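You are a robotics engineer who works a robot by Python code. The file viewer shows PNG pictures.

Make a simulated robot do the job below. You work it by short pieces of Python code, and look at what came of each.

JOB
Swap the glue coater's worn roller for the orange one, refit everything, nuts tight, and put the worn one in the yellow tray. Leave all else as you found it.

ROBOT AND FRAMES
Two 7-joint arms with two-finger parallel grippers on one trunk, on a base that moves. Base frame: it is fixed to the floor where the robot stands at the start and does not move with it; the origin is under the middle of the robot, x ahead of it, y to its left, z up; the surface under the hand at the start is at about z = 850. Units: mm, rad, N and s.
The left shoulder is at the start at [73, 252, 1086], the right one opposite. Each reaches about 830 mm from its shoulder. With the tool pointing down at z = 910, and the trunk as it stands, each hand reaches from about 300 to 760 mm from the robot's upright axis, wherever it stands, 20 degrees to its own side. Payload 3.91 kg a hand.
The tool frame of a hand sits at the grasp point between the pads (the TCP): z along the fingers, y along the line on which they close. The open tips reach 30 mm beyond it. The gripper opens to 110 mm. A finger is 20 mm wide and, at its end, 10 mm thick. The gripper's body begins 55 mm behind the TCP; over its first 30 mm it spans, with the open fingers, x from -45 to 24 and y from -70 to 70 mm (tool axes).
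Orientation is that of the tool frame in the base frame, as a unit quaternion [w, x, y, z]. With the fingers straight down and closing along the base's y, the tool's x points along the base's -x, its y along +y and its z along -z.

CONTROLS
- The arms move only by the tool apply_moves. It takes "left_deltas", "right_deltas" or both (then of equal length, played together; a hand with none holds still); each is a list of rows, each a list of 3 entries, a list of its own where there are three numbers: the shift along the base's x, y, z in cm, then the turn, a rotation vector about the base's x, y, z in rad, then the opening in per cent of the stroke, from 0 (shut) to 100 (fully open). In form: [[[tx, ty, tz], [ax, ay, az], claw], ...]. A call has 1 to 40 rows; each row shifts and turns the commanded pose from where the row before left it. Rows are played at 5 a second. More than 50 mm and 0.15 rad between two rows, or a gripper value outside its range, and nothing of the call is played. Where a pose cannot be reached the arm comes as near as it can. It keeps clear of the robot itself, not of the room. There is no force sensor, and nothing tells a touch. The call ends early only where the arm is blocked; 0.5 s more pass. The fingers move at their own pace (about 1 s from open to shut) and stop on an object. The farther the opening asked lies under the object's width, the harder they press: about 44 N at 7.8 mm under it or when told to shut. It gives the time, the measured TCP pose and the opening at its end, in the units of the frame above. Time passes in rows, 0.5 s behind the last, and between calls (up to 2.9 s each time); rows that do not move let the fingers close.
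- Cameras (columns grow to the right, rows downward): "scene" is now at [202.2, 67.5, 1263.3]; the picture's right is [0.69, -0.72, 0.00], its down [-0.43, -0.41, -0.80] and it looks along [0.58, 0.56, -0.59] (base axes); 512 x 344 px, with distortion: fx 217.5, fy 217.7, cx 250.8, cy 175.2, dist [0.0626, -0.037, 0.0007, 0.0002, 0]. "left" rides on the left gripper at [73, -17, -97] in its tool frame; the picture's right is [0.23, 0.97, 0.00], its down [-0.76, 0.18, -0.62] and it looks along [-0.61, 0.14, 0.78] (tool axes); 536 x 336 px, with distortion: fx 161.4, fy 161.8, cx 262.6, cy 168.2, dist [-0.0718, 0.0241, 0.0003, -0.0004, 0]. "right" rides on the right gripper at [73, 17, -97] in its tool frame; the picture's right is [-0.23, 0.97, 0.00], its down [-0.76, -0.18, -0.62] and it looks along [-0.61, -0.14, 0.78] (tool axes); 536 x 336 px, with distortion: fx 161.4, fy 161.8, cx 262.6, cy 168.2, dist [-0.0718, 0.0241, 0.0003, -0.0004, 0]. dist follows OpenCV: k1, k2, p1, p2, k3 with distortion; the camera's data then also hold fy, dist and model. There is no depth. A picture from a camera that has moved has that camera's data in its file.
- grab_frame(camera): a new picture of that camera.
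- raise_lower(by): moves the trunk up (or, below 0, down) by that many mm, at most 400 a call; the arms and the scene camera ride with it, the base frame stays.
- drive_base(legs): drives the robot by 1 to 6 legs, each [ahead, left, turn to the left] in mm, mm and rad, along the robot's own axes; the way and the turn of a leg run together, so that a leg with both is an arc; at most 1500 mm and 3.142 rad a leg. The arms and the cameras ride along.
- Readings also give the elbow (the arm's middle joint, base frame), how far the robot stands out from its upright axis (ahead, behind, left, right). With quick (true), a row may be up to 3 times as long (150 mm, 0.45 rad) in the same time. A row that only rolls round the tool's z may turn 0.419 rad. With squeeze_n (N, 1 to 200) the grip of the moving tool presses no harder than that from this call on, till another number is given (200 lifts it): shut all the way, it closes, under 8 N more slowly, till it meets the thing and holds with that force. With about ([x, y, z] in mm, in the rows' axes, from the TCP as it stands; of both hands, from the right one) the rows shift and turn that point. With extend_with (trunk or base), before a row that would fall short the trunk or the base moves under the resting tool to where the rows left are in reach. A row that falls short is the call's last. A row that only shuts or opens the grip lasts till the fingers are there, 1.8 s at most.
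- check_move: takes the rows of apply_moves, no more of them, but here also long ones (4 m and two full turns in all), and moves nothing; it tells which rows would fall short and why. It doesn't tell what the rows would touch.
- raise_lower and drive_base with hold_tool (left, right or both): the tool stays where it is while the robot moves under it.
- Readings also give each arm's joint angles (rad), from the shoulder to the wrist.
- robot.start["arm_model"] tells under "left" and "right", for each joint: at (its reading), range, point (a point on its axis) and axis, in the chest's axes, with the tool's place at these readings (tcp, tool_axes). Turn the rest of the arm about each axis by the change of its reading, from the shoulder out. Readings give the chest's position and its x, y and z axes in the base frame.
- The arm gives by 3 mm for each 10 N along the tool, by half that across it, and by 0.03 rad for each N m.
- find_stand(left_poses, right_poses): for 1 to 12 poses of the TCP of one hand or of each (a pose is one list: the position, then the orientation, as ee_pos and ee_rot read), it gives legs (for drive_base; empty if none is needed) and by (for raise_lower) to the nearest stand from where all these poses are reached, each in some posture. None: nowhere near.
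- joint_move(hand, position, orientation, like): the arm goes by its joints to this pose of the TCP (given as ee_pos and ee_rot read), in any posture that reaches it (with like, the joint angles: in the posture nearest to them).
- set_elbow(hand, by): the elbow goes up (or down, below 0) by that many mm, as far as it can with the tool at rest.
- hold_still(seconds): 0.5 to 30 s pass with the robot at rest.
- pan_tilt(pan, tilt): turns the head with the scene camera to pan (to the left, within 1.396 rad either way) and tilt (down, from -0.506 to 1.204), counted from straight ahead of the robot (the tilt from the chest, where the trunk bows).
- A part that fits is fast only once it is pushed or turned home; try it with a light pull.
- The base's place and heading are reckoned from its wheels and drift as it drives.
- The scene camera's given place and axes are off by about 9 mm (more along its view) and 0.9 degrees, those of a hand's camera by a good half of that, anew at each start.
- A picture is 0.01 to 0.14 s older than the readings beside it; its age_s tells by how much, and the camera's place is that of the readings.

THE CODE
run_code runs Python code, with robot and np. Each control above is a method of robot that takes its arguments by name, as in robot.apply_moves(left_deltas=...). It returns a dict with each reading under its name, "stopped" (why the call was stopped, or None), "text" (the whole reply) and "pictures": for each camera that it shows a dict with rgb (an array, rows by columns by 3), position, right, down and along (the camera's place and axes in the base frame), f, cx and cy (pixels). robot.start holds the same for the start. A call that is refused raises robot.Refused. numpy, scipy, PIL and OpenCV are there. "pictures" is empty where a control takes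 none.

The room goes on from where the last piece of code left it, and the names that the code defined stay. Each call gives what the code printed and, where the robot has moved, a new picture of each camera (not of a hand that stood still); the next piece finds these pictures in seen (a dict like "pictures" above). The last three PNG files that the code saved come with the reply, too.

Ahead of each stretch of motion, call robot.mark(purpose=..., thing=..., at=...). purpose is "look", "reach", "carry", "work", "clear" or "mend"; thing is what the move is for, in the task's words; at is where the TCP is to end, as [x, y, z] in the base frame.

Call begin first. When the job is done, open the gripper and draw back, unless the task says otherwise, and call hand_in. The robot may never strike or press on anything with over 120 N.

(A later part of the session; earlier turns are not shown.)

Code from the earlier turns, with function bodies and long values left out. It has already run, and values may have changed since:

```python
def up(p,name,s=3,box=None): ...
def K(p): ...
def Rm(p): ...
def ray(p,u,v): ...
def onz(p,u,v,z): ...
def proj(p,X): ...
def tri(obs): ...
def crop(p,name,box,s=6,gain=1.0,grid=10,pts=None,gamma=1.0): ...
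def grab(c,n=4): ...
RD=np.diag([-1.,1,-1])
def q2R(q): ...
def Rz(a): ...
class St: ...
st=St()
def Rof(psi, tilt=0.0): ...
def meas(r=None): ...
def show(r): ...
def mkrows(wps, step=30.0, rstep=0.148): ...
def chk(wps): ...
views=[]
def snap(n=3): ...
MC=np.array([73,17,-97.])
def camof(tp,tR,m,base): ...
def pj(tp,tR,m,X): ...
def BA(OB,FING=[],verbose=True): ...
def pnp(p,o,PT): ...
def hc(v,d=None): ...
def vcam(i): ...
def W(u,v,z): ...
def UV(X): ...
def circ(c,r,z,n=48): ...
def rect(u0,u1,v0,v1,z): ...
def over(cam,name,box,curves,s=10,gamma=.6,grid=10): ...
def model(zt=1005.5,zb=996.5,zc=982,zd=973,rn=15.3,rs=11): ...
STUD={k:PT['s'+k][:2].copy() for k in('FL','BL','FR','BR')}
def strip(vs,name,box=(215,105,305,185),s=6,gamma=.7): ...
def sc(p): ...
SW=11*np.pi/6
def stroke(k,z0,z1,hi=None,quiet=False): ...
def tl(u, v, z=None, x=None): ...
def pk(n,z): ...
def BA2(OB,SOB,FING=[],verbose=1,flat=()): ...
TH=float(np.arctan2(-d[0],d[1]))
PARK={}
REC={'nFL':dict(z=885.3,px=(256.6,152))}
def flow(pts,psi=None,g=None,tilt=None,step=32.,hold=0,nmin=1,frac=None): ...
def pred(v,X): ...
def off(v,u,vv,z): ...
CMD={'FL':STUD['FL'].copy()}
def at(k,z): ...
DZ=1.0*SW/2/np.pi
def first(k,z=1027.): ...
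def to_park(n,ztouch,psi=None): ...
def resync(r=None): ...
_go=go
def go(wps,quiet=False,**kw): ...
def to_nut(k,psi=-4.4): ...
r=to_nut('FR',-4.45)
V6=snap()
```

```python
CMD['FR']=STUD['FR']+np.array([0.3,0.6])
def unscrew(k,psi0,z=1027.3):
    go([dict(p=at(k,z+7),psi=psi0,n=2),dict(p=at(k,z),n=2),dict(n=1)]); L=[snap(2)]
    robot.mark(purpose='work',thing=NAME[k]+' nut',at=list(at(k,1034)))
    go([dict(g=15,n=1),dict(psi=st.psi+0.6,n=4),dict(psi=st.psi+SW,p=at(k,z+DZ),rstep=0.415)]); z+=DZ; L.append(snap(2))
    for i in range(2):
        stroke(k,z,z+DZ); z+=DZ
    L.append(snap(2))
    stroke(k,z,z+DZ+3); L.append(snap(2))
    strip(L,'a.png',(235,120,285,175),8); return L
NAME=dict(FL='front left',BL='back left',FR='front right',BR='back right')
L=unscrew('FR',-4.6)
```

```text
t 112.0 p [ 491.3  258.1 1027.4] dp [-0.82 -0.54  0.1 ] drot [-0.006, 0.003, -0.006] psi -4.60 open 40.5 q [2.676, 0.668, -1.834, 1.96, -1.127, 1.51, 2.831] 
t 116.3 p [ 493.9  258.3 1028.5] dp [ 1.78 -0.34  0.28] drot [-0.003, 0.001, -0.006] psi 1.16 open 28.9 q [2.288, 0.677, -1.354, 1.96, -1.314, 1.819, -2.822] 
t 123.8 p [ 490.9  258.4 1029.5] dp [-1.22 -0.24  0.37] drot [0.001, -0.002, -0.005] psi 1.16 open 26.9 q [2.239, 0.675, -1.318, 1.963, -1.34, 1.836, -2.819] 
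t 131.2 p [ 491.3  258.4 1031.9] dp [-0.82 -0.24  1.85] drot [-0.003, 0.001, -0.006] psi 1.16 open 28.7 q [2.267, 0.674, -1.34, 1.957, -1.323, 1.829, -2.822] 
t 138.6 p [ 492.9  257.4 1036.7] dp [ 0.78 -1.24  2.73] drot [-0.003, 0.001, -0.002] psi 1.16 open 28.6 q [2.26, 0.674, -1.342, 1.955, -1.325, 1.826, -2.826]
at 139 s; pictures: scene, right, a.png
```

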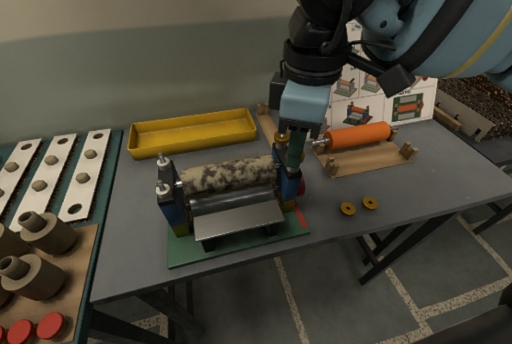

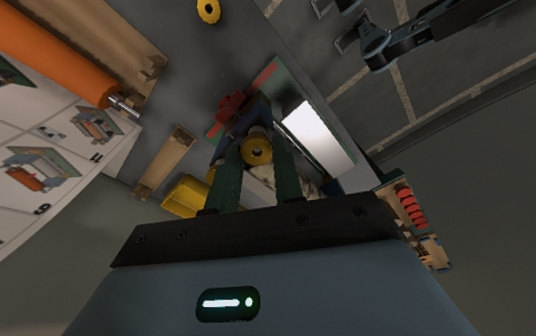

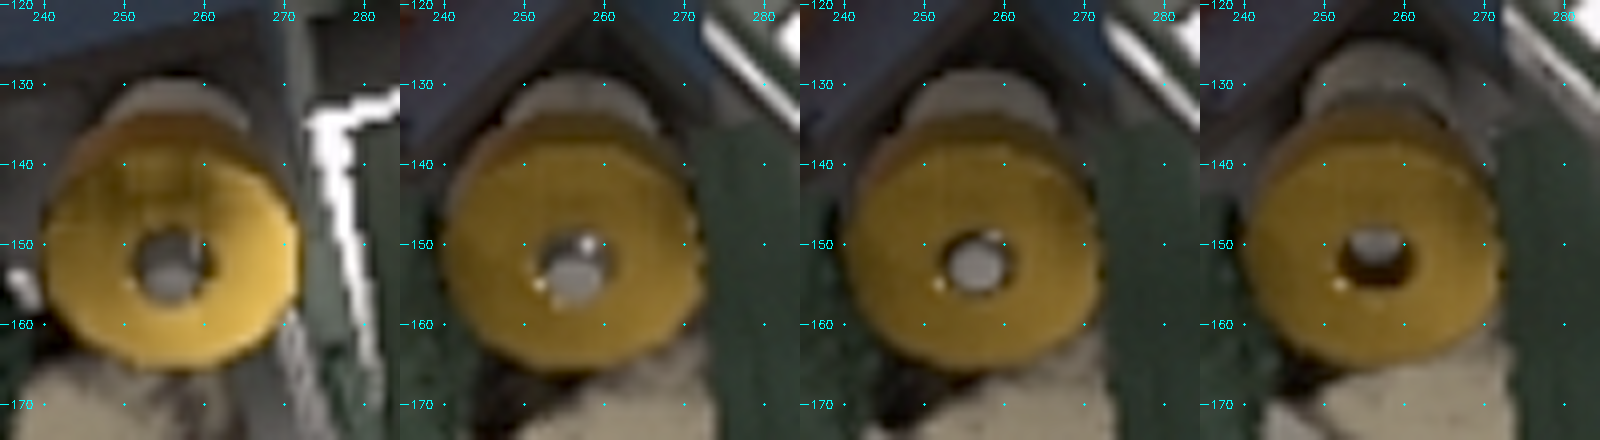

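```python
def park_nut(k,zt=885):
    n='n'+k; b=UV(pk(n,0)); a=UV(st.p)
    robot.mark(purpose='carry',thing=NAME[k]+' nut',at=list(pk(n,zt)))
    go([dict(p=at(k,1056),psi=st.psi-0.1,n=1)]+flow([W(a[0]*.8+b[0]*.2,-150,1062),W(b[0],b[1]+50,1010),pk(n,940),pk(n,900)],psi=TH,step=34)+[dict(p=pk(n,890),n=1),dict(p=pk(n,zt),n=2),dict(n=1)])
    v=snap(2); REC[n]=dict(p=v['tp'],v=v); return v
v=park_nut('FR',884.5)
robot.mark(purpose='clear',thing='front right nut',at=list(pk('nFR',960)))
r=go([dict(g=38,n=1)])
robot.mark(purpose='reach',thing='back right nut',at=list(at('BR',1027.5)))
r=to_nut('BR',-4.55); V7=snap()
crop(V7,'a.png',(190,85,330,195),8,gamma=.7,pts=pred(V7,[at('FR',1007.5),at('BR',1007.5)]))
print(pred(V7,[np.r_[STUD['FR'],1007.5],at('BR',1007.5)]))
```

```text
t 141.6 p [485.6  27.8 886.7] dp [-0.55 -1.82  2.2 ] drot [-0.002, -0.0, -0.007] psi 0.13 open 28.6 q [2.04, 1.384, -1.546, 2.145, -1.602, 1.548, -2.36] 
t 142.2 p [487.8  28.6 887.2] dp [ 1.65 -1.02  2.7 ] drot [-0.002, -0.0, -0.007] psi 0.13 open 41.5 q [2.04, 1.382, -1.546, 2.145, -1.602, 1.548, -2.358] 
t 150.0 p [ 552.3  264.9 1049.8] dp [ 1.04 -0.41  1.8 ] drot [-0.004, 0.001, -0.012] psi -4.55 open 39.7 q [2.555, 0.602, -1.724, 1.7, -1.192, 1.635, 2.642] 
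[[320.54 131.57]
 [258.4  142.5 ]]
at 150 s; pictures: scene, right, a.png
```

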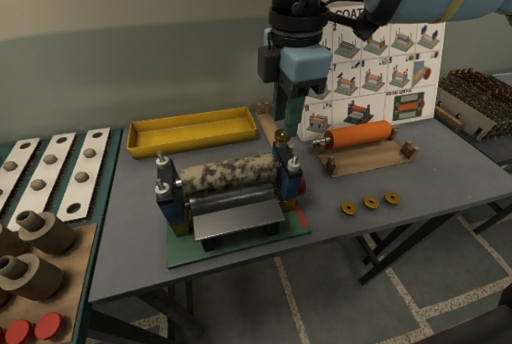

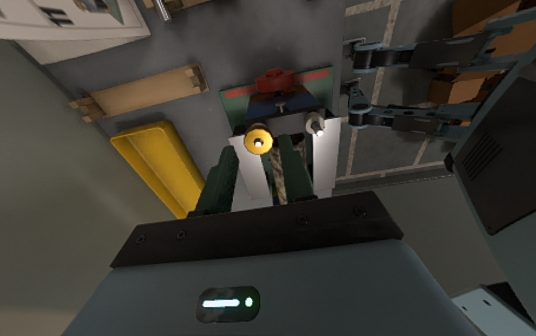

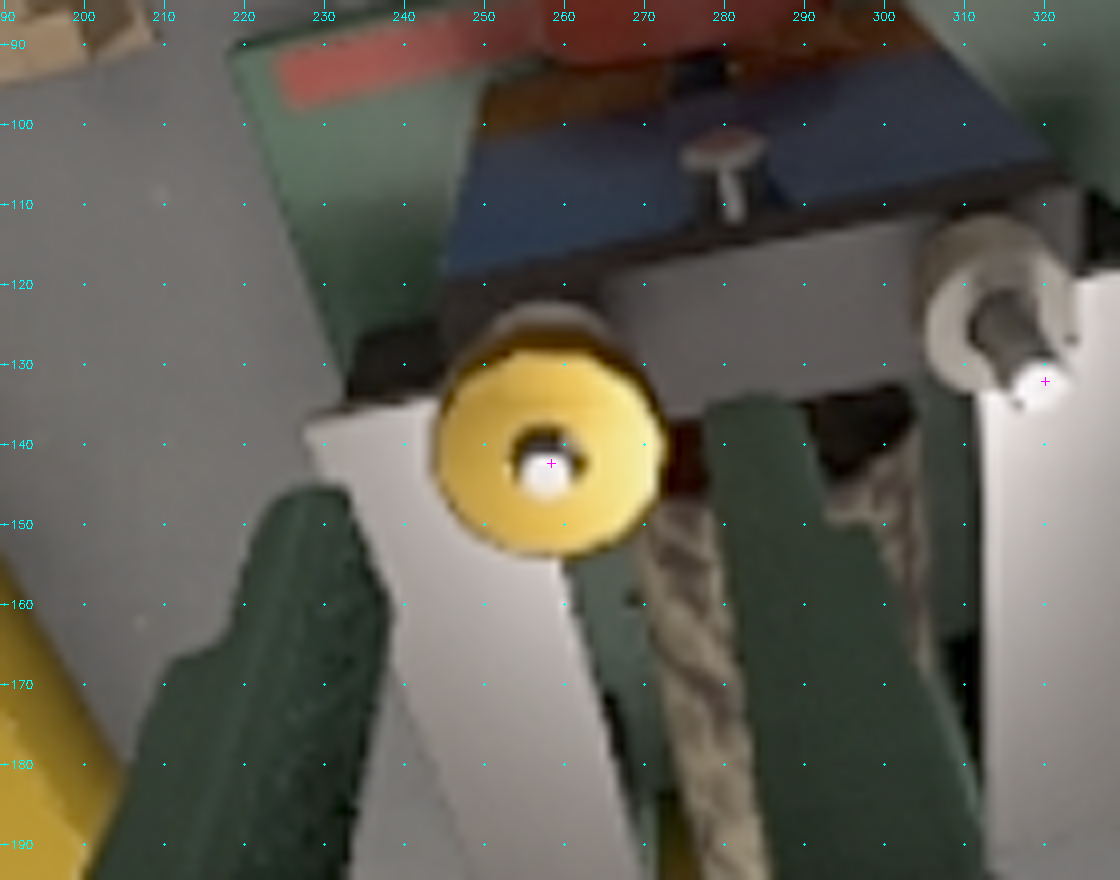

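```python
def tp2(v): return v['position']-v['tR']@MC
for v in views[-12:]: print(v['tp'],tp2(v)-v['tp'])
st.p[2]+=1.0
CMD['BR']=STUD['BR']+np.array([-0.2,0.2])
L=unscrew('BR',-4.72,1027)
```

```text
[ 525.3  474.2 1032.6] [-1.27  1.45  1.04]
[ 524.1  470.1 1035.3] [0.42 2.65 0.4 ]
[ 524.3  471.7 1038.8] [0.07 0.84 1.38]
[ 522.3  471.8 1054.8] [-0.8   0.43  0.64]
[478.8  77.2 889.1] [-0.35  0.33  2.15]
[ 491.   257.4 1047.5] [ 1.01 -0.05  2.06]
[ 491.3  258.1 1027.4] [0.03 0.73 1.15]
[ 493.9  258.3 1028.5] [-1.21  0.57  0.01]
[ 491.3  258.4 1031.9] [0.39 0.57 0.31]
[ 492.9  257.4 1036.7] [-1.28  1.27  0.61]
[485.6  27.8 886.7] [0.74 0.72 1.53]
[ 552.3  264.9 1049.8] [ 0.39 -0.3   0.27]
t 151.0 p [ 553.4  264.7 1026.9] dp [ 2.34 -0.81 -0.1 ] drot [-0.007, 0.004, -0.012] psi -4.72 open 39.7 q [2.532, 0.606, -1.756, 1.724, -1.215, 1.588, 2.822] 
t 155.7 p [ 552.4  264.6 1028.5] dp [ 1.34 -0.91  0.58] drot [-0.004, 0.002, -0.006] psi 1.04 open 28.5 q [2.288, 0.611, -1.412, 1.73, -1.379, 1.806, -2.876] 
t 163.1 p [ 551.1  263.4 1030.4] dp [ 0.04 -2.11  1.57] drot [-0.003, -0.002, -0.008] psi 1.04 open 26.8 q [2.283, 0.611, -1.398, 1.728, -1.382, 1.817, -2.875] 
t 170.4 p [ 552.2  264.5 1031.8] dp [ 1.14 -1.01  2.05] drot [-0.002, -0.001, -0.006] psi 1.04 open 28.2 q [2.269, 0.609, -1.388, 1.73, -1.391, 1.82, -2.878] 
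t 177.9 p [ 550.8  264.7 1036.6] dp [-0.26 -0.81  2.93] drot [-0.001, 0.002, -0.007] psi 1.04 open 28.2 q [2.309, 0.614, -1.435, 1.726, -1.36, 1.792, -2.883]
at 178 s; pictures: scene, right, a.png
```

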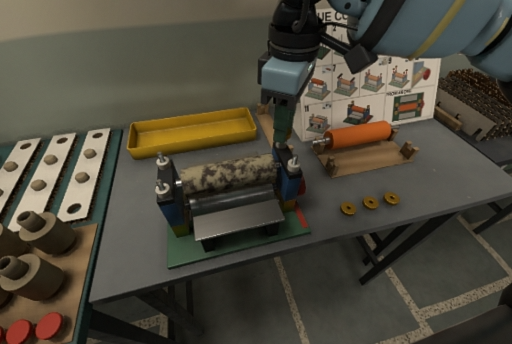

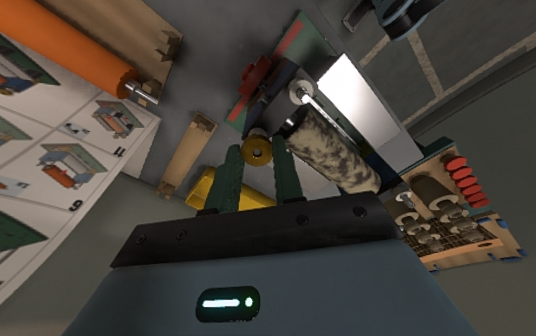

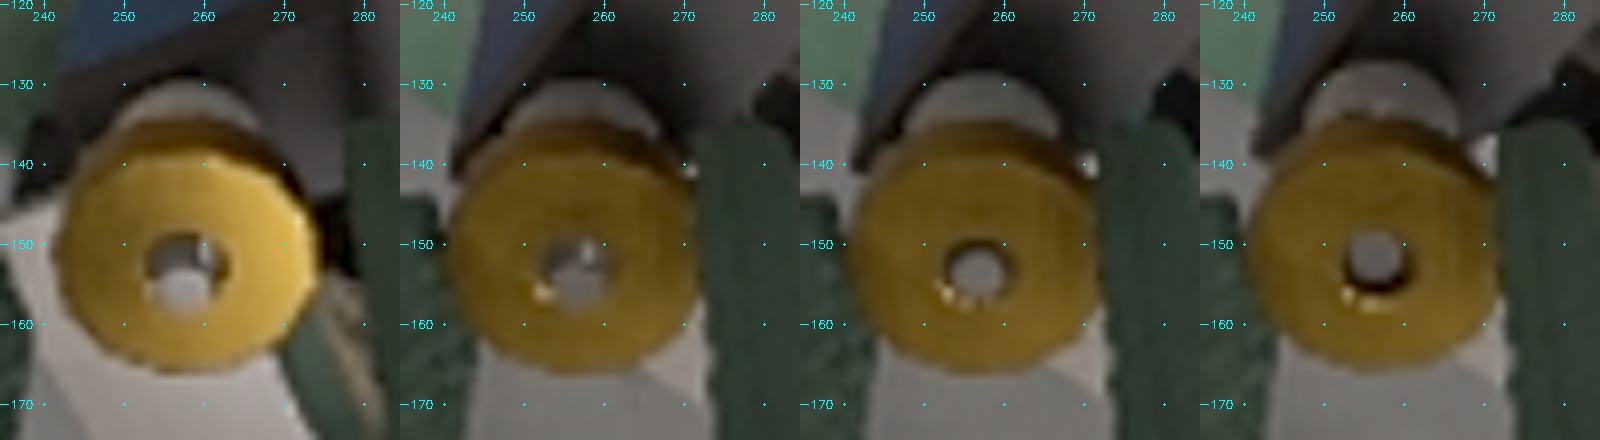

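```python
r=go([dict(p=st.p+[0,0,4],n=2)]); Vh=snap(2)
strip([L[-1],Vh],'a.png',(235,120,285,175),8)
```

```text
t 178.6 p [ 551.   263.3 1040.3] dp [-0.06 -2.21  2.63] drot [-0.001, 0.002, -0.007] psi 1.04 open 28.2 q [2.314, 0.611, -1.431, 1.719, -1.356, 1.801, -2.885]
at 179 s; pictures: scene, right, a.png
```

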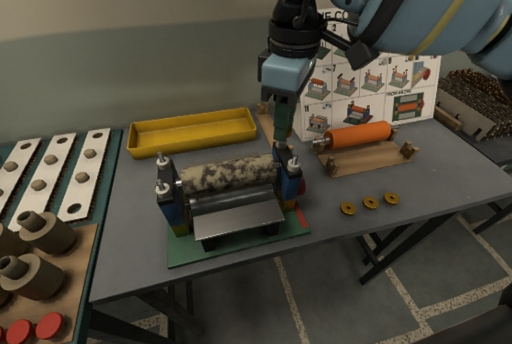

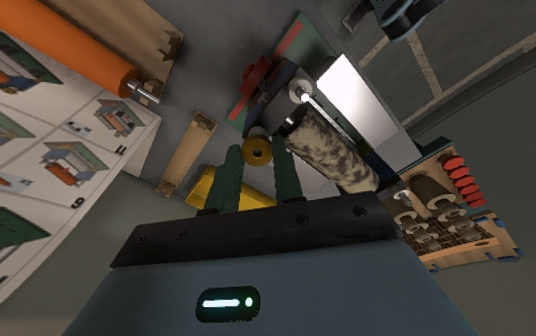

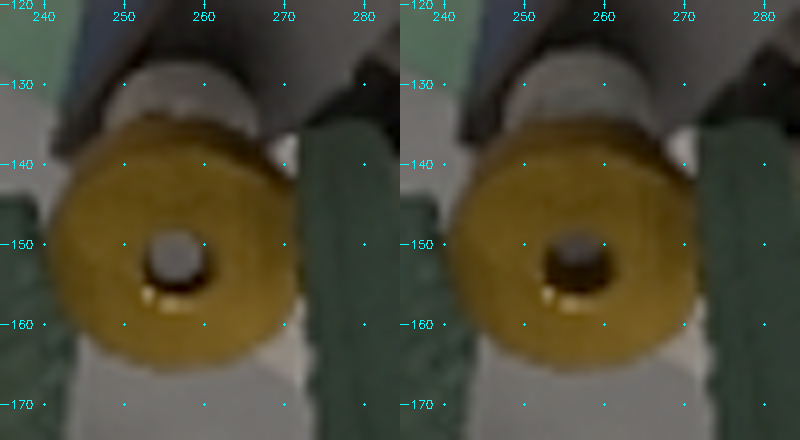

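```python
def sync(a=0.6,z=True):
    d=np.array(st.last['right_ee_pos'])-st.p
    if not z: d[2]=0
    st.p=st.p+a*d
st.p+=np.array([0.3,-1.3,2.5])
v=park_nut('BR',885)
robot.mark(purpose='clear',thing='back right nut',at=list(pk('nBR',960)))
r=go([dict(g=33,n=1)])
CMD={k:STUD[k].copy() for k in STUD}; CMD['BL']=np.array([524.,472.3])
for i,k in enumerate(('FR','BR','FL','BL')): PARK['s'+k]=W(-18,-230-50*i,0)
def to_stud(k,z=1050,g=None,psi=None):
    u,v,_=UV(at(k,0)); p0=UV(st.p)
    pts=[W(p0[0],p0[1],950),W(p0[0]*.7+u*.3,min(p0[1]+60,-205),1035)]
    pts+=[W(u,v-40,z+16),at(k,z+5)]
    return go(flow(pts,psi=psi,g=g,step=34)+[dict(p=at(k,z),n=2)])
robot.mark(purpose='reach',thing='front right spacer',at=list(at('FR',1014)))
r=to_stud('FR',1048,g=31); V8=snap()
crop(V8,'a.png',(190,85,330,195),8,gamma=.7,pts=pred(V8,[at('FR',1007.5),at('BR',1007.5)]))
```

```text
t 182.1 p [491.3 -19.6 886.5] dp [-1.29  0.36  1.5 ] drot [-0.0, 0.002, -0.007] psi 0.13 open 28.2 q [2.012, 1.477, -1.51, 2.07, -1.592, 1.548, -2.525] 
t 182.7 p [491.1 -21.1 883.4] dp [-1.49 -1.14 -1.6 ] drot [-0.0, 0.002, -0.007] psi 0.13 open 36.5 q [2.009, 1.477, -1.511, 2.072, -1.595, 1.543, -2.524] 
t 185.9 p [ 491.2  259.5 1047. ] dp [-0.62  1.46 -1.  ] drot [0.002, 0.0, -0.009] psi 0.13 open 34.7 q [2.377, 0.679, -1.442, 1.939, -1.258, 1.768, -1.813]
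at 186 s; pictures: scene, right, a.png
```

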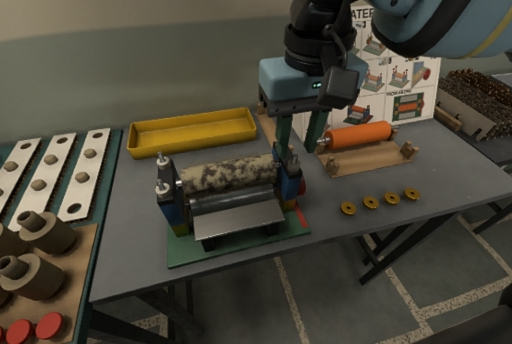

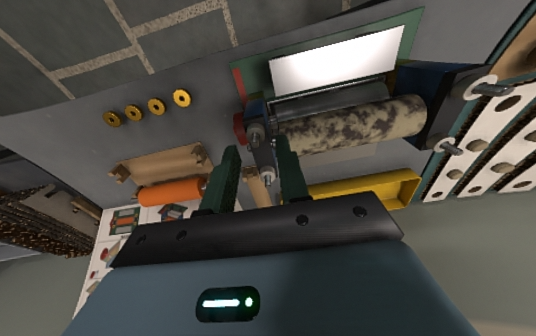

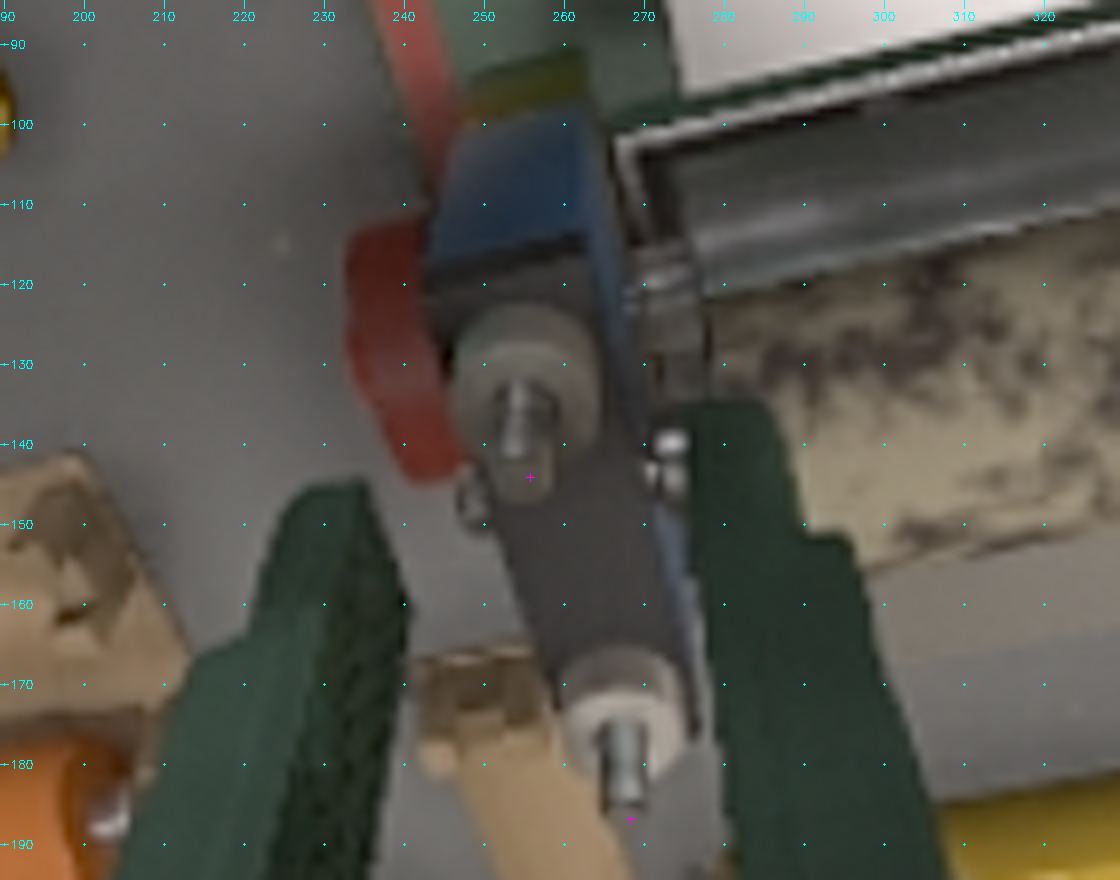

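```python
st.R=Rz(-0.007)@st.R; st.p+=np.array([-0.5,0.4,-0.8])
r=go([dict(p=at('FR',1022),n=2),dict(p=at('FR',1014),n=2),dict(n=1)]); Va=snap(2)
r=go([dict(g=8,n=1)]); Vb=snap(2)
robot.mark(purpose='carry',thing='front right spacer',at=list(pk('sFR',886)))
r=go([dict(p=at('FR',1052),n=4)]); Vc=snap(2)
strip([Va,Vb,Vc],'a.png',(225,115,290,180),8)
```

```text
t 187.1 p [ 493.8  256.5 1012.9] dp [ 1.98 -1.54 -1.1 ] drot [0.002, 0.0, 0.001] psi 0.13 open 34.7 q [2.313, 0.7, -1.466, 1.983, -1.326, 1.721, -1.817] 
t 187.7 p [ 493.8  256.6 1012.9] dp [ 1.98 -1.44 -1.1 ] drot [0.002, 0.0, 0.001] psi 0.13 open 18.7 q [2.313, 0.7, -1.466, 1.983, -1.326, 1.721, -1.817] 
t 188.9 p [ 492.7  257.8 1051.9] dp [ 0.88 -0.24 -0.1 ] drot [0.002, 0.0, 0.003] psi 0.13 open 18.7 q [2.405, 0.679, -1.445, 1.927, -1.239, 1.773, -1.829]
at 189 s; pictures: scene, right, a.png
```

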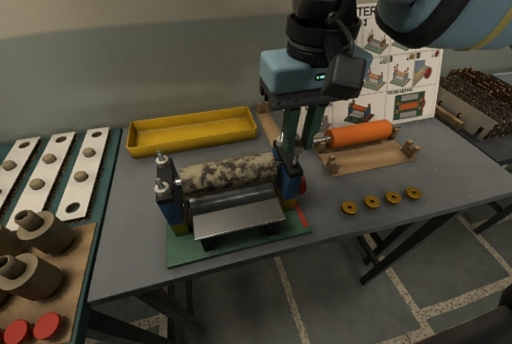

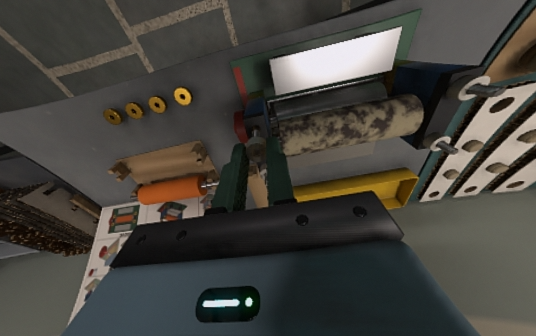

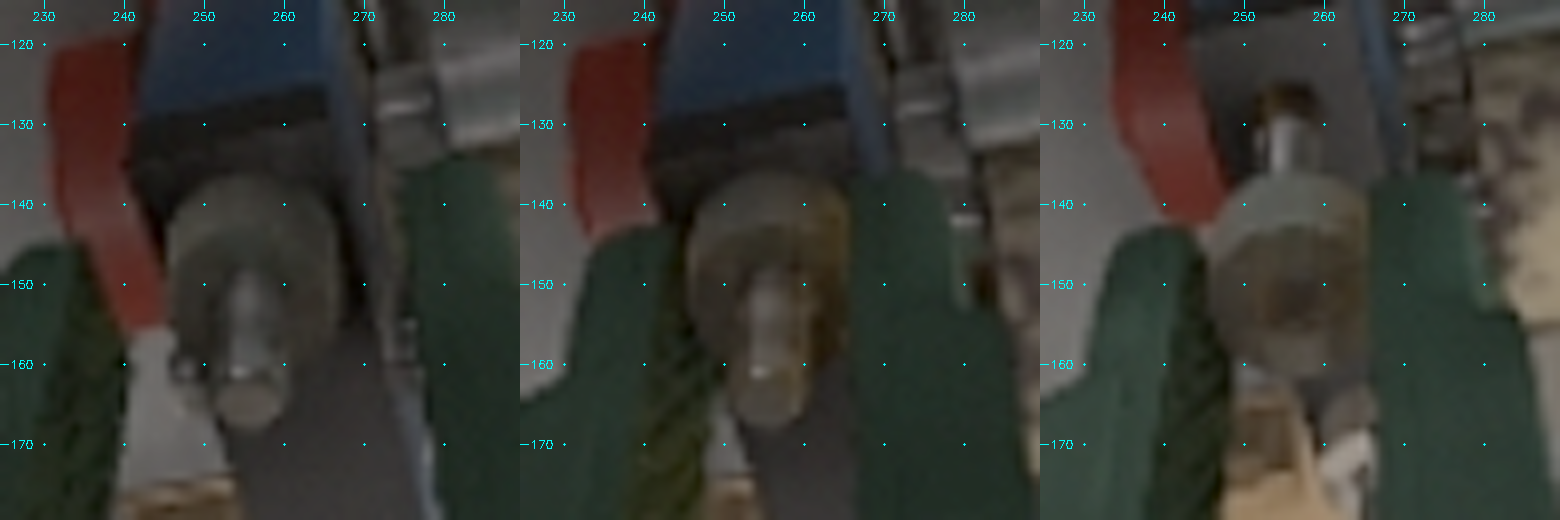

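```python
t=tl(255.5,164.7,z=1013.3-1007.5); print('stud tip in tool',t)
print('spacer top',tl(256,152,x=t[0]),'bottom front',tl(256,136.3,x=t[0]+10))
S6=grab('scene',4)
crop(S6,'a.png',(330,175,430,225),12,gamma=.7)
crop(Vc,'b.png',(95,75,205,135),12,gamma=.7)
crop(Va,'c.png',(400,55,536,185),9,gamma=.7)
```

```text
stud tip in tool [ 0.45 -0.54  5.8 ]
spacer top [ 0.45 -0.67 24.2 ] bottom front [10.45  1.61 34.04]
at 189 s; pictures: a.png, b.png, c.png
```

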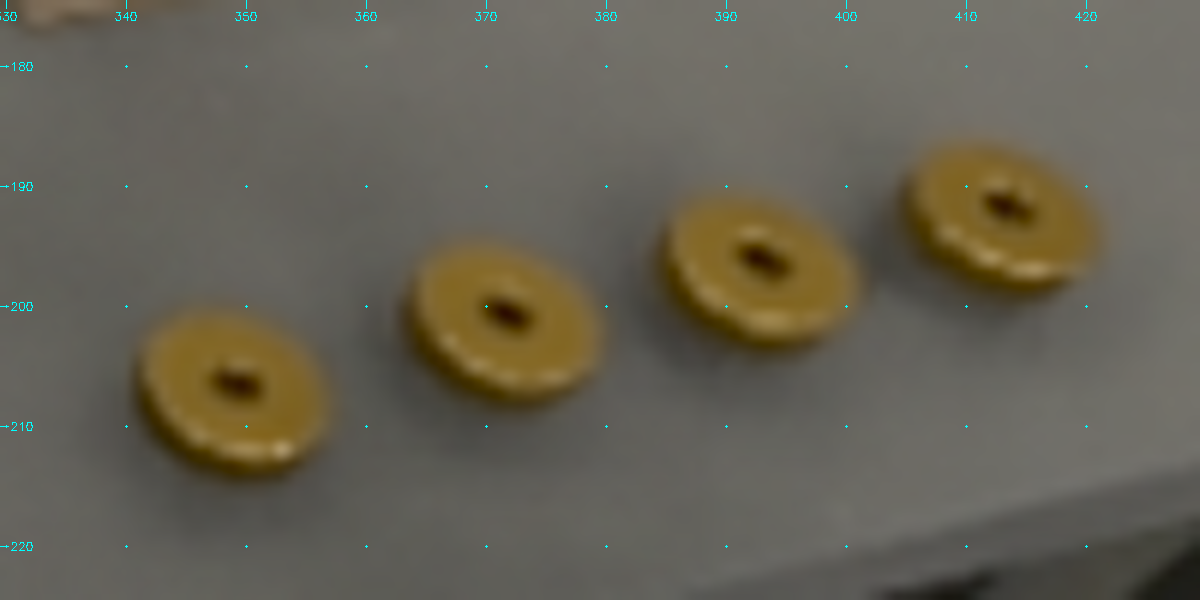

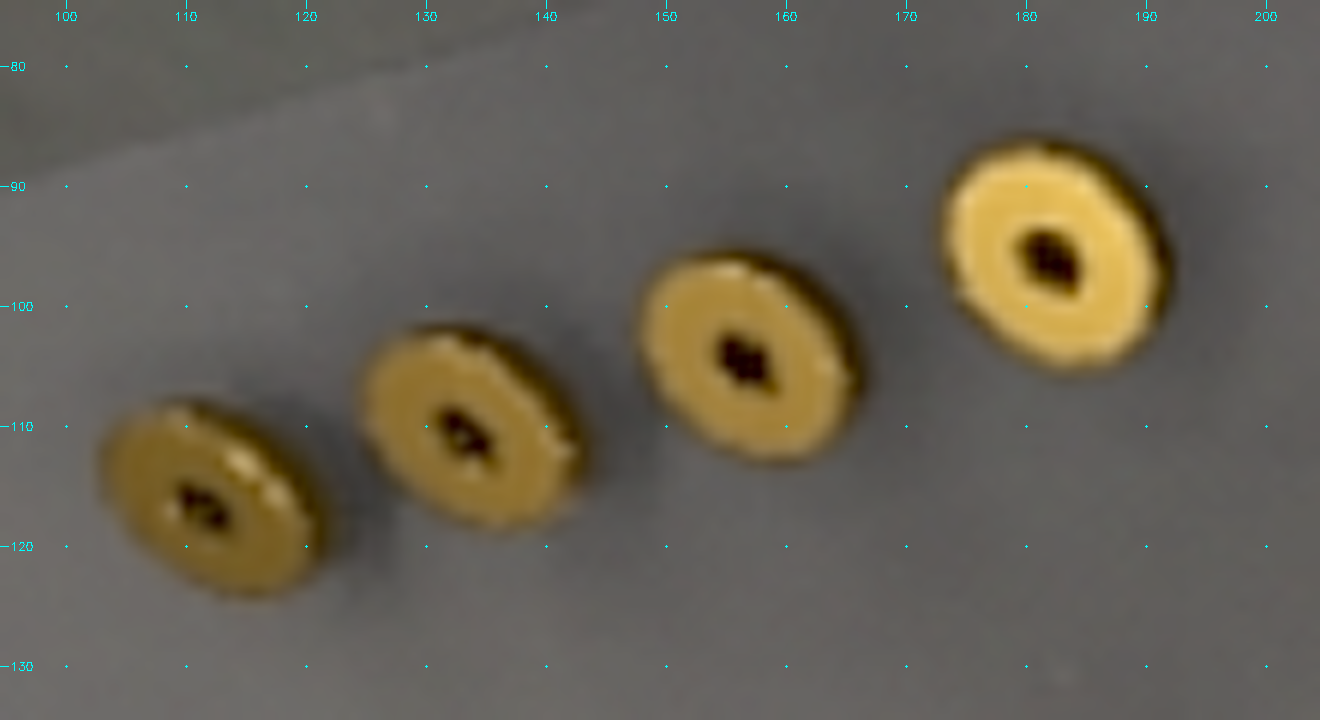

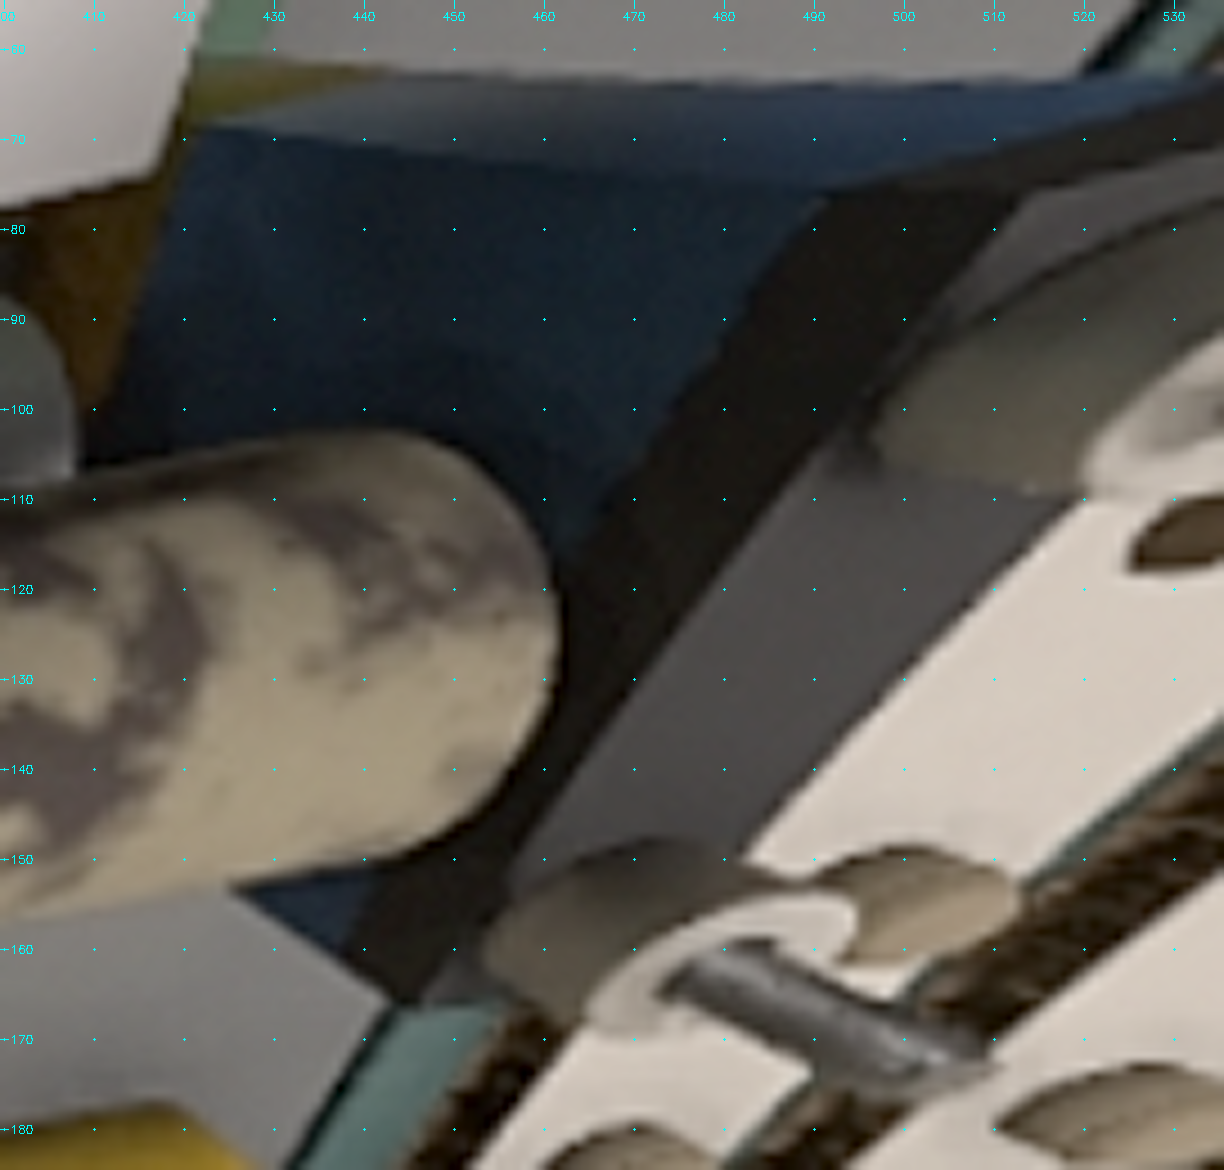

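```python
def park_low(n,zt,label):
    b=UV(pk(n,0)); a=UV(st.p)
    robot.mark(purpose='carry',thing=label,at=list(pk(n,zt)))
    pts=[]
    if a[1]>0: pts+=[W(a[0],a[1]-30,1066),W(a[0]*.5+b[0]*.5,-100,1068)]
    else: pts+=[W(a[0],a[1]-25,1060)]
    pts+=[W(b[0],-200,1035),W(b[0],b[1]+5,945),pk(n,zt+15)]
    go(flow(pts,psi=TH,step=34)+[dict(p=pk(n,zt+5),n=1),dict(p=pk(n,zt),n=2),dict(n=1)])
    v=snap(2); REC[n]=dict(p=v['tp'],v=v,cmd=st.p.copy()); return v
def release(label,g=31):
    robot.mark(purpose='clear',thing=label,at=list(st.p+[0,0,60])); return go([dict(g=g,n=1)])
def take_spacer(k):
    robot.mark(purpose='reach',thing=NAME[k]+' spacer',at=list(at(k,1014)))
    u,v,_=UV(at(k,0)); p0=UV(st.p)
    pts=[W(p0[0],p0[1],950),W(p0[0]*.7+u*.3,min(p0[1]+60,-205),1035)]
    if v>0: pts+=[W(u,-100,1066)]
    pts+=[W(u,v-40,1064),at(k,1050)]
    go(flow(pts,step=34)+[dict(p=at(k,1022),n=3),dict(p=at(k,1013.5),n=2),dict(n=1)]); a=snap(2)
    go([dict(g=8,n=1)]); 
    robot.mark(purpose='carry',thing=NAME[k]+' spacer',at=list(pk('s'+k,884)))
    go([dict(p=at(k,1052),n=4)]); b=snap(2); return [a,b]
v=park_low('sFR',883,'front right spacer'); release('front right spacer'); v2=snap(2)
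L=take_spacer('BR')
strip([v,v2]+L,'a.png',(228,115,288,180),6)
```

```text
t 191.3 p [519.8 133.5 883.9] dp [-0.07 -1.34  0.9 ] drot [0.002, 0.002, 0.001] psi 0.13 open 18.7 q [2.082, 1.051, -1.593, 2.049, -1.597, 1.539, -2.129] 
t 191.9 p [519.4 133.3 883.6] dp [-0.47 -1.54  0.6 ] drot [0.002, 0.002, 0.001] psi 0.13 open 33.6 q [2.082, 1.052, -1.593, 2.053, -1.599, 1.539, -2.126] 
t 195.0 p [ 551.5  264.4 1015.2] dp [ 0.24 -0.91  1.7 ] drot [-0.0, 0.002, 0.001] psi 0.13 open 33.6 q [2.351, 0.625, -1.545, 1.747, -1.34, 1.702, -1.988] 
t 195.6 p [ 551.6  264.1 1015.3] dp [ 0.34 -1.21  1.8 ] drot [-0.0, 0.002, 0.001] psi 0.13 open 18.5 q [2.351, 0.627, -1.545, 1.747, -1.342, 1.702, -1.988] 
t 196.8 p [ 551.2  265.2 1053.5] dp [-0.06 -0.11  1.5 ] drot [0.002, 0.002, 0.001] psi 0.13 open 18.5 q [2.419, 0.607, -1.527, 1.7, -1.281, 1.754, -2.0]
at 197 s; pictures: scene, right, a.png
```

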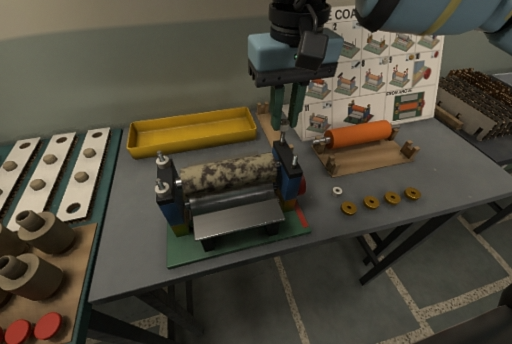

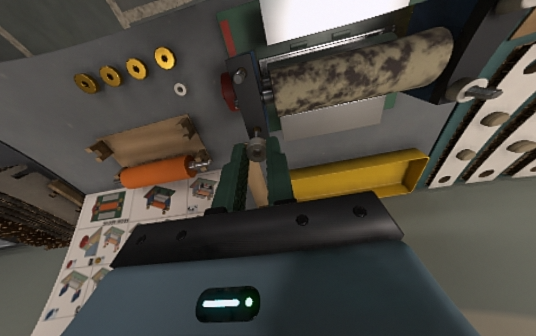

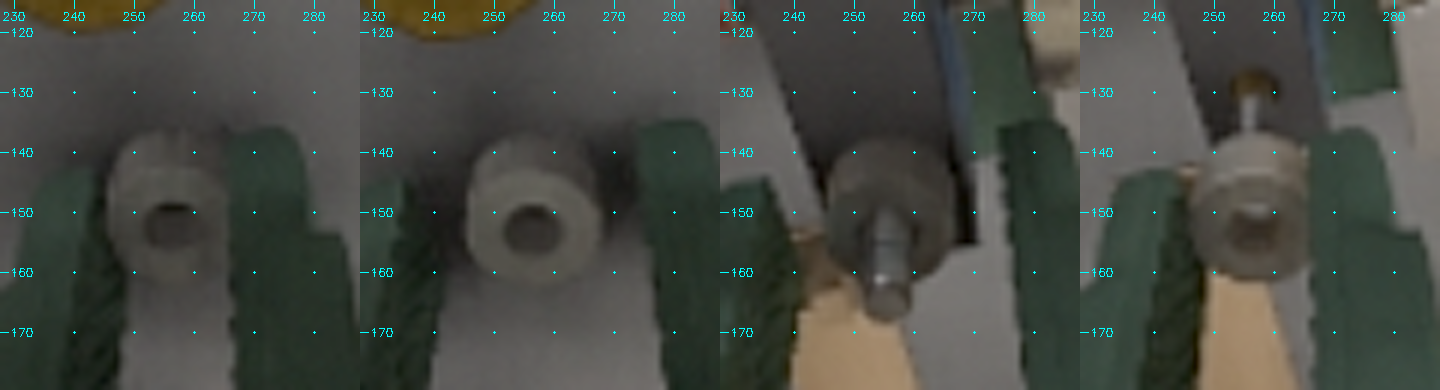

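```python
st.p+=np.array([0,-0.6,0.8])
v=park_low('sBR',883.5,'back right spacer'); release('back right spacer')
L=take_spacer('FL')
strip([v]+L,'a.png',(228,115,288,180),6)
assert 17<st.last['right_opening']<21
v=park_low('sFL',883.5,'front left spacer'); release('front left spacer')
L=take_spacer('BL')
strip([v]+L,'b.png',(228,115,288,180),6)
```

```text
t 199.7 p [525.9  85.4 883.8] dp [-0.41  0.14  0.3 ] drot [-0.0, 0.002, 0.001] psi 0.13 open 18.5 q [2.159, 1.166, -1.67, 2.032, -1.574, 1.517, -2.264] 
t 200.2 p [525.8  85.3 883.8] dp [-0.51  0.04  0.3 ] drot [-0.0, 0.002, 0.001] psi 0.13 open 33.6 q [2.159, 1.168, -1.67, 2.032, -1.574, 1.517, -2.264] 
t 204.6 p [ 466.4  467.2 1013.4] dp [ 1.1  2.4 -0.1] drot [-0.0, 0.002, 0.001] psi 0.13 open 33.6 q [2.4, 0.084, -1.564, 1.557, -1.276, 1.606, -1.648] 
t 205.4 p [ 465.6  464.9 1013.7] dp [0.3 0.1 0.2] drot [-0.0, 0.002, 0.001] psi 0.13 open 18.6 q [2.4, 0.087, -1.564, 1.56, -1.276, 1.606, -1.648] 
t 206.6 p [ 465.5  466.8 1051.1] dp [ 0.2  2.  -0.9] drot [-0.0, 0.002, 0.003] psi 0.13 open 18.6 q [2.449, 0.079, -1.515, 1.511, -1.23, 1.669, -1.667] 
t 210.7 p [532.3  35.4 883.5] dp [-0.45 -0.27  0.  ] drot [0.0, 0.0, 0.001] psi 0.13 open 18.6 q [2.122, 1.267, -1.634, 1.974, -1.585, 1.525, -2.421] 
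t 211.3 p [533.6  34.8 881.1] dp [ 0.85 -0.87 -2.4 ] drot [0.0, 0.0, 0.001] psi 0.13 open 33.5 q [2.119, 1.267, -1.637, 1.974, -1.588, 1.522, -2.419] 
t 216.2 p [ 524.9  472.7 1013.2] dp [ 0.9  0.4 -0.3] drot [0.0, 0.0, 0.001] psi 0.13 open 33.5 q [2.36, 0.04, -1.566, 1.319, -1.328, 1.649, -1.836] 
t 216.7 p [ 525.   472.6 1013.1] dp [ 1.   0.3 -0.4] drot [0.0, 0.0, 0.001] psi 0.13 open 18.8 q [2.36, 0.04, -1.566, 1.321, -1.328, 1.649, -1.836] 
t 217.9 p [ 525.3  473.4 1052.2] dp [1.3 1.1 0.2] drot [0.0, 0.0, 0.003] psi 0.13 open 18.8 q [2.412, 0.023, -1.524, 1.262, -1.292, 1.712, -1.861]
at 218 s; pictures: scene, right, a.png, b.png
```

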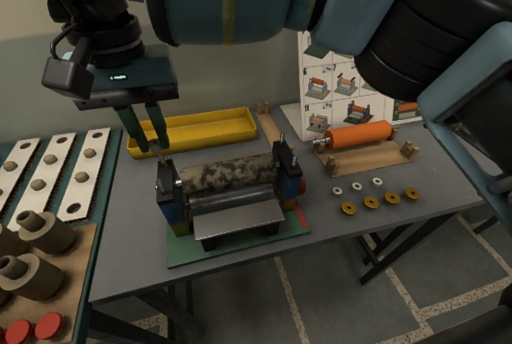

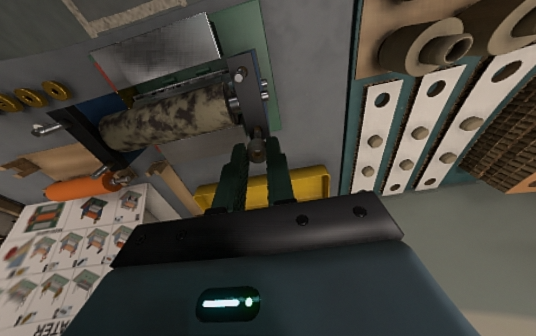

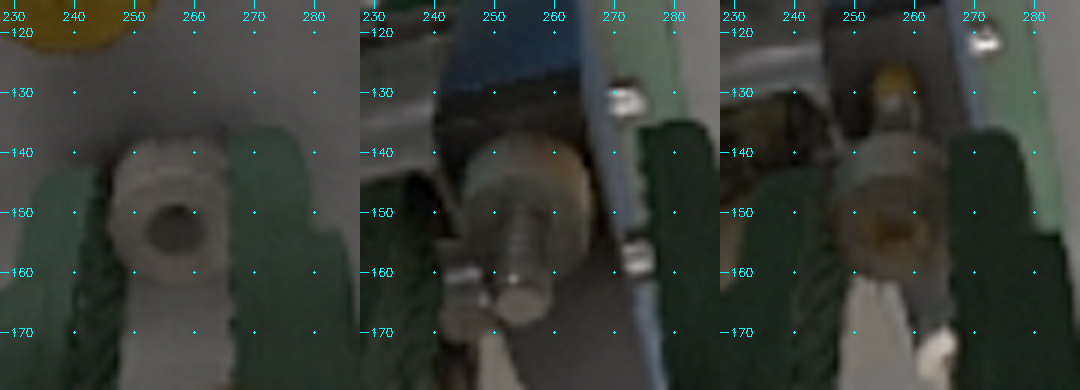

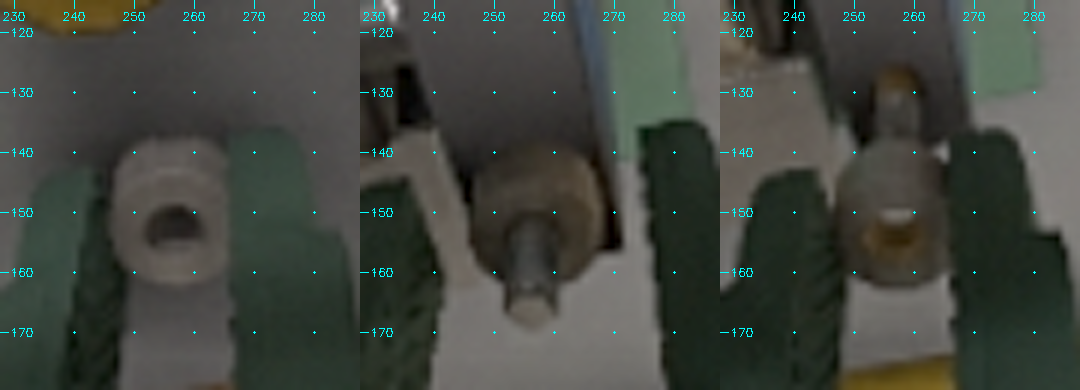

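```python
v=park_low('sBL',883.5,'back left spacer'); release('back left spacer')
CAP={'L':0.5*(CMD['FL']+CMD['BL']),'R':0.5*(CMD['FR']+CMD['BR'])}
def cp(k,z): return np.r_[CAP[k],z]
PSC=TH-np.pi/2
robot.mark(purpose='reach',thing='left cap',at=list(cp('L',1002)))
p0=UV(st.p)
r=go(flow([W(p0[0],p0[1],950),W(-10,-300,1035),W(0,-100,1068),W(0,65,1066),cp('L',1052)],psi=PSC,g=92,step=34,hold=60)+[dict(p=cp('L',1045),n=2)])
V9=snap()
vl=UV(cp('L',0))[1]
over(hc(V9),'a.png',(190,85,330,185),[rect(-42,42,vl-12,vl+12,979.5),rect(-42,42,vl-12,vl+12,969.5),circ(STUD['FL'],3,1007.3),circ(STUD['BL'],3,1007.3)],10)
```

```text
t 222.1 p [540.  -13.8 884.6] dp [0.8  0.11 1.1 ] drot [0.0, 0.0, 0.001] psi 0.13 open 18.8 q [2.1, 1.344, -1.611, 1.897, -1.587, 1.529, -2.574] 
t 222.7 p [540.3 -13.4 884.4] dp [1.1  0.51 0.9 ] drot [0.0, 0.0, 0.001] psi 0.13 open 33.8 q [2.098, 1.342, -1.611, 1.899, -1.587, 1.529, -2.571] 
t 227.1 p [ 495.   468.6 1045.9] dp [0.35 0.05 0.9 ] drot [0.005, 0.003, 0.001] psi -1.44 open 101.8 q [2.489, 0.059, -1.614, 1.403, -1.187, 1.611, -0.211]
at 227 s; pictures: scene, right, a.png
```

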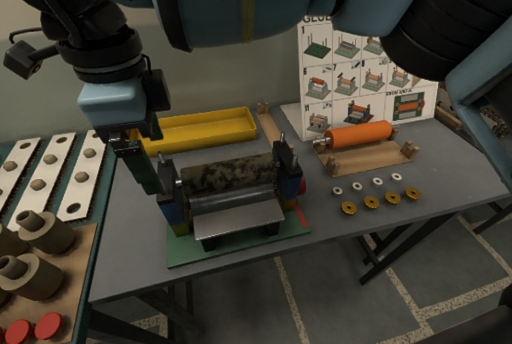

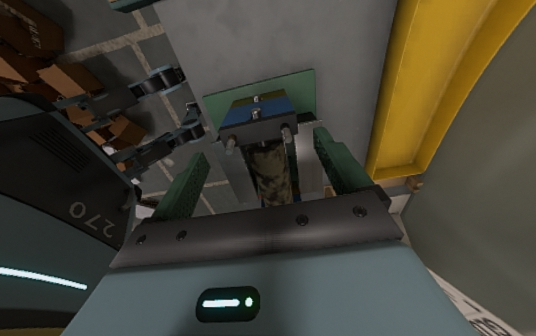

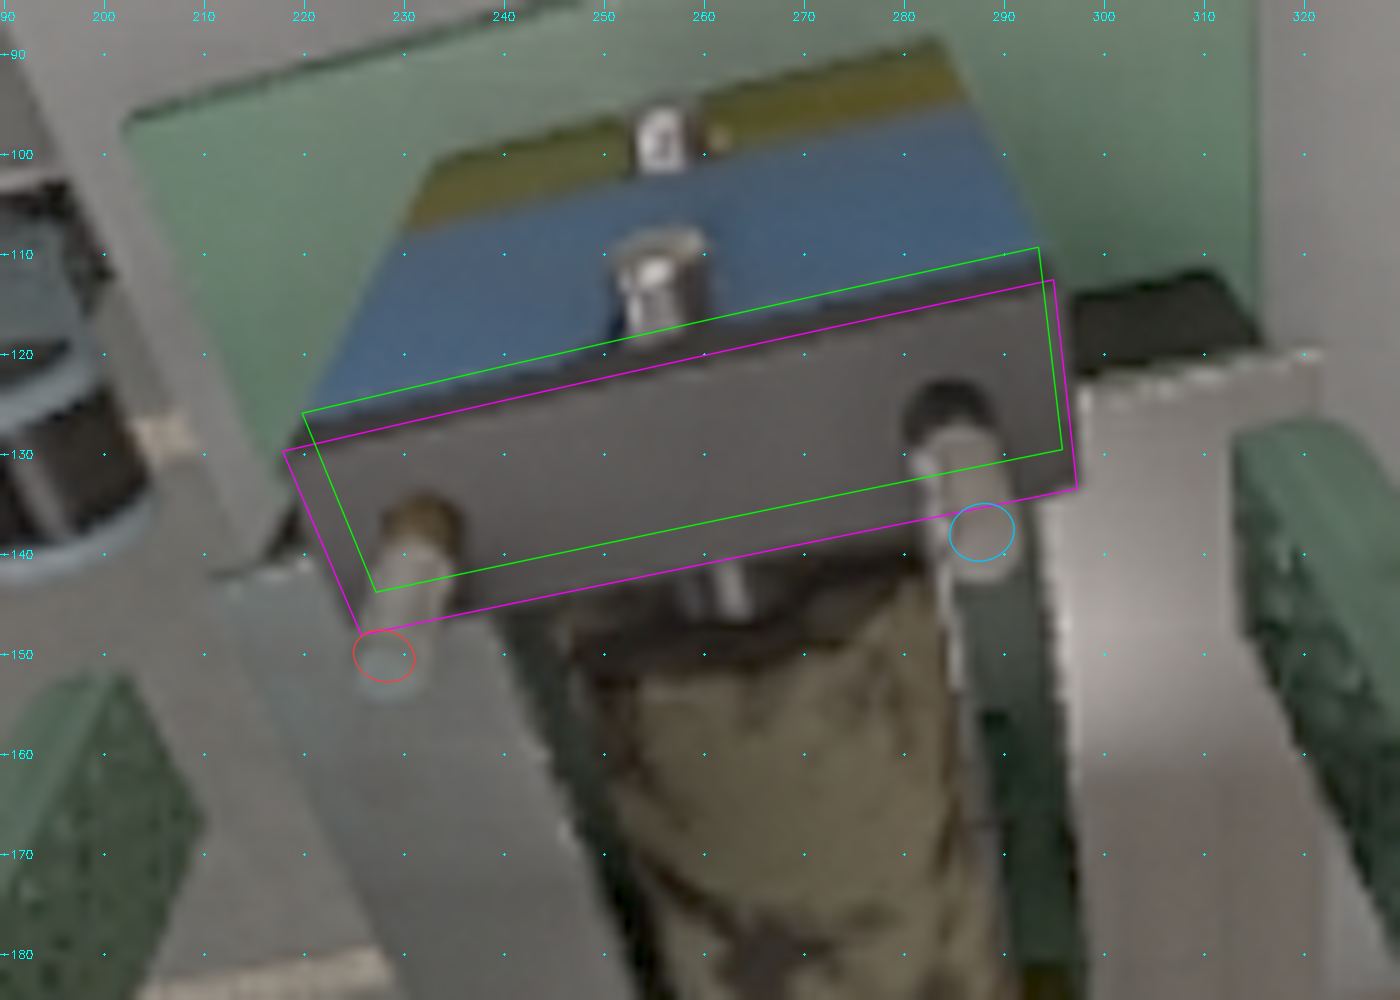

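```python
st.p+=np.array([0.4,0,0.6])
PARK['cL']=W(-45,-480,0); PARK['cR']=W(-45,-432,0)
r=go([dict(p=cp('L',1012),n=3),dict(p=cp('L',1002.3),n=2),dict(n=1)]); Va=snap(2)
r=go([dict(g=64,n=1)]); Vb=snap(2)
robot.mark(purpose='carry',thing='left cap',at=list(pk('cL',883)))
r=go([dict(p=cp('L',1012),n=2),dict(p=cp('L',1052),n=4)]); Vc=snap(2)
strip([Va,Vb],'a.png',(195,100,325,185),6); strip([Vc],'b.png',(195,90,325,185),9)
```

```text
t 228.7 p [ 494.7  470.1 1002.4] dp [0.05 1.55 0.1 ] drot [0.005, 0.003, 0.002] psi -1.44 open 101.8 q [2.438, 0.068, -1.674, 1.461, -1.229, 1.527, -0.188] 
t 229.3 p [ 494.6  470.1 1002.6] dp [-0.05  1.55  0.3 ] drot [0.005, 0.003, 0.002] psi -1.44 open 87.1 q [2.438, 0.068, -1.672, 1.459, -1.229, 1.527, -0.188] 
t 231.1 p [ 493.3  469.7 1053.1] dp [-1.35  1.15  1.1 ] drot [0.005, 0.003, 0.002] psi -1.44 open 87.1 q [2.503, 0.058, -1.613, 1.4, -1.173, 1.614, -0.213]
at 231 s; pictures: scene, right, a.png, b.png
```

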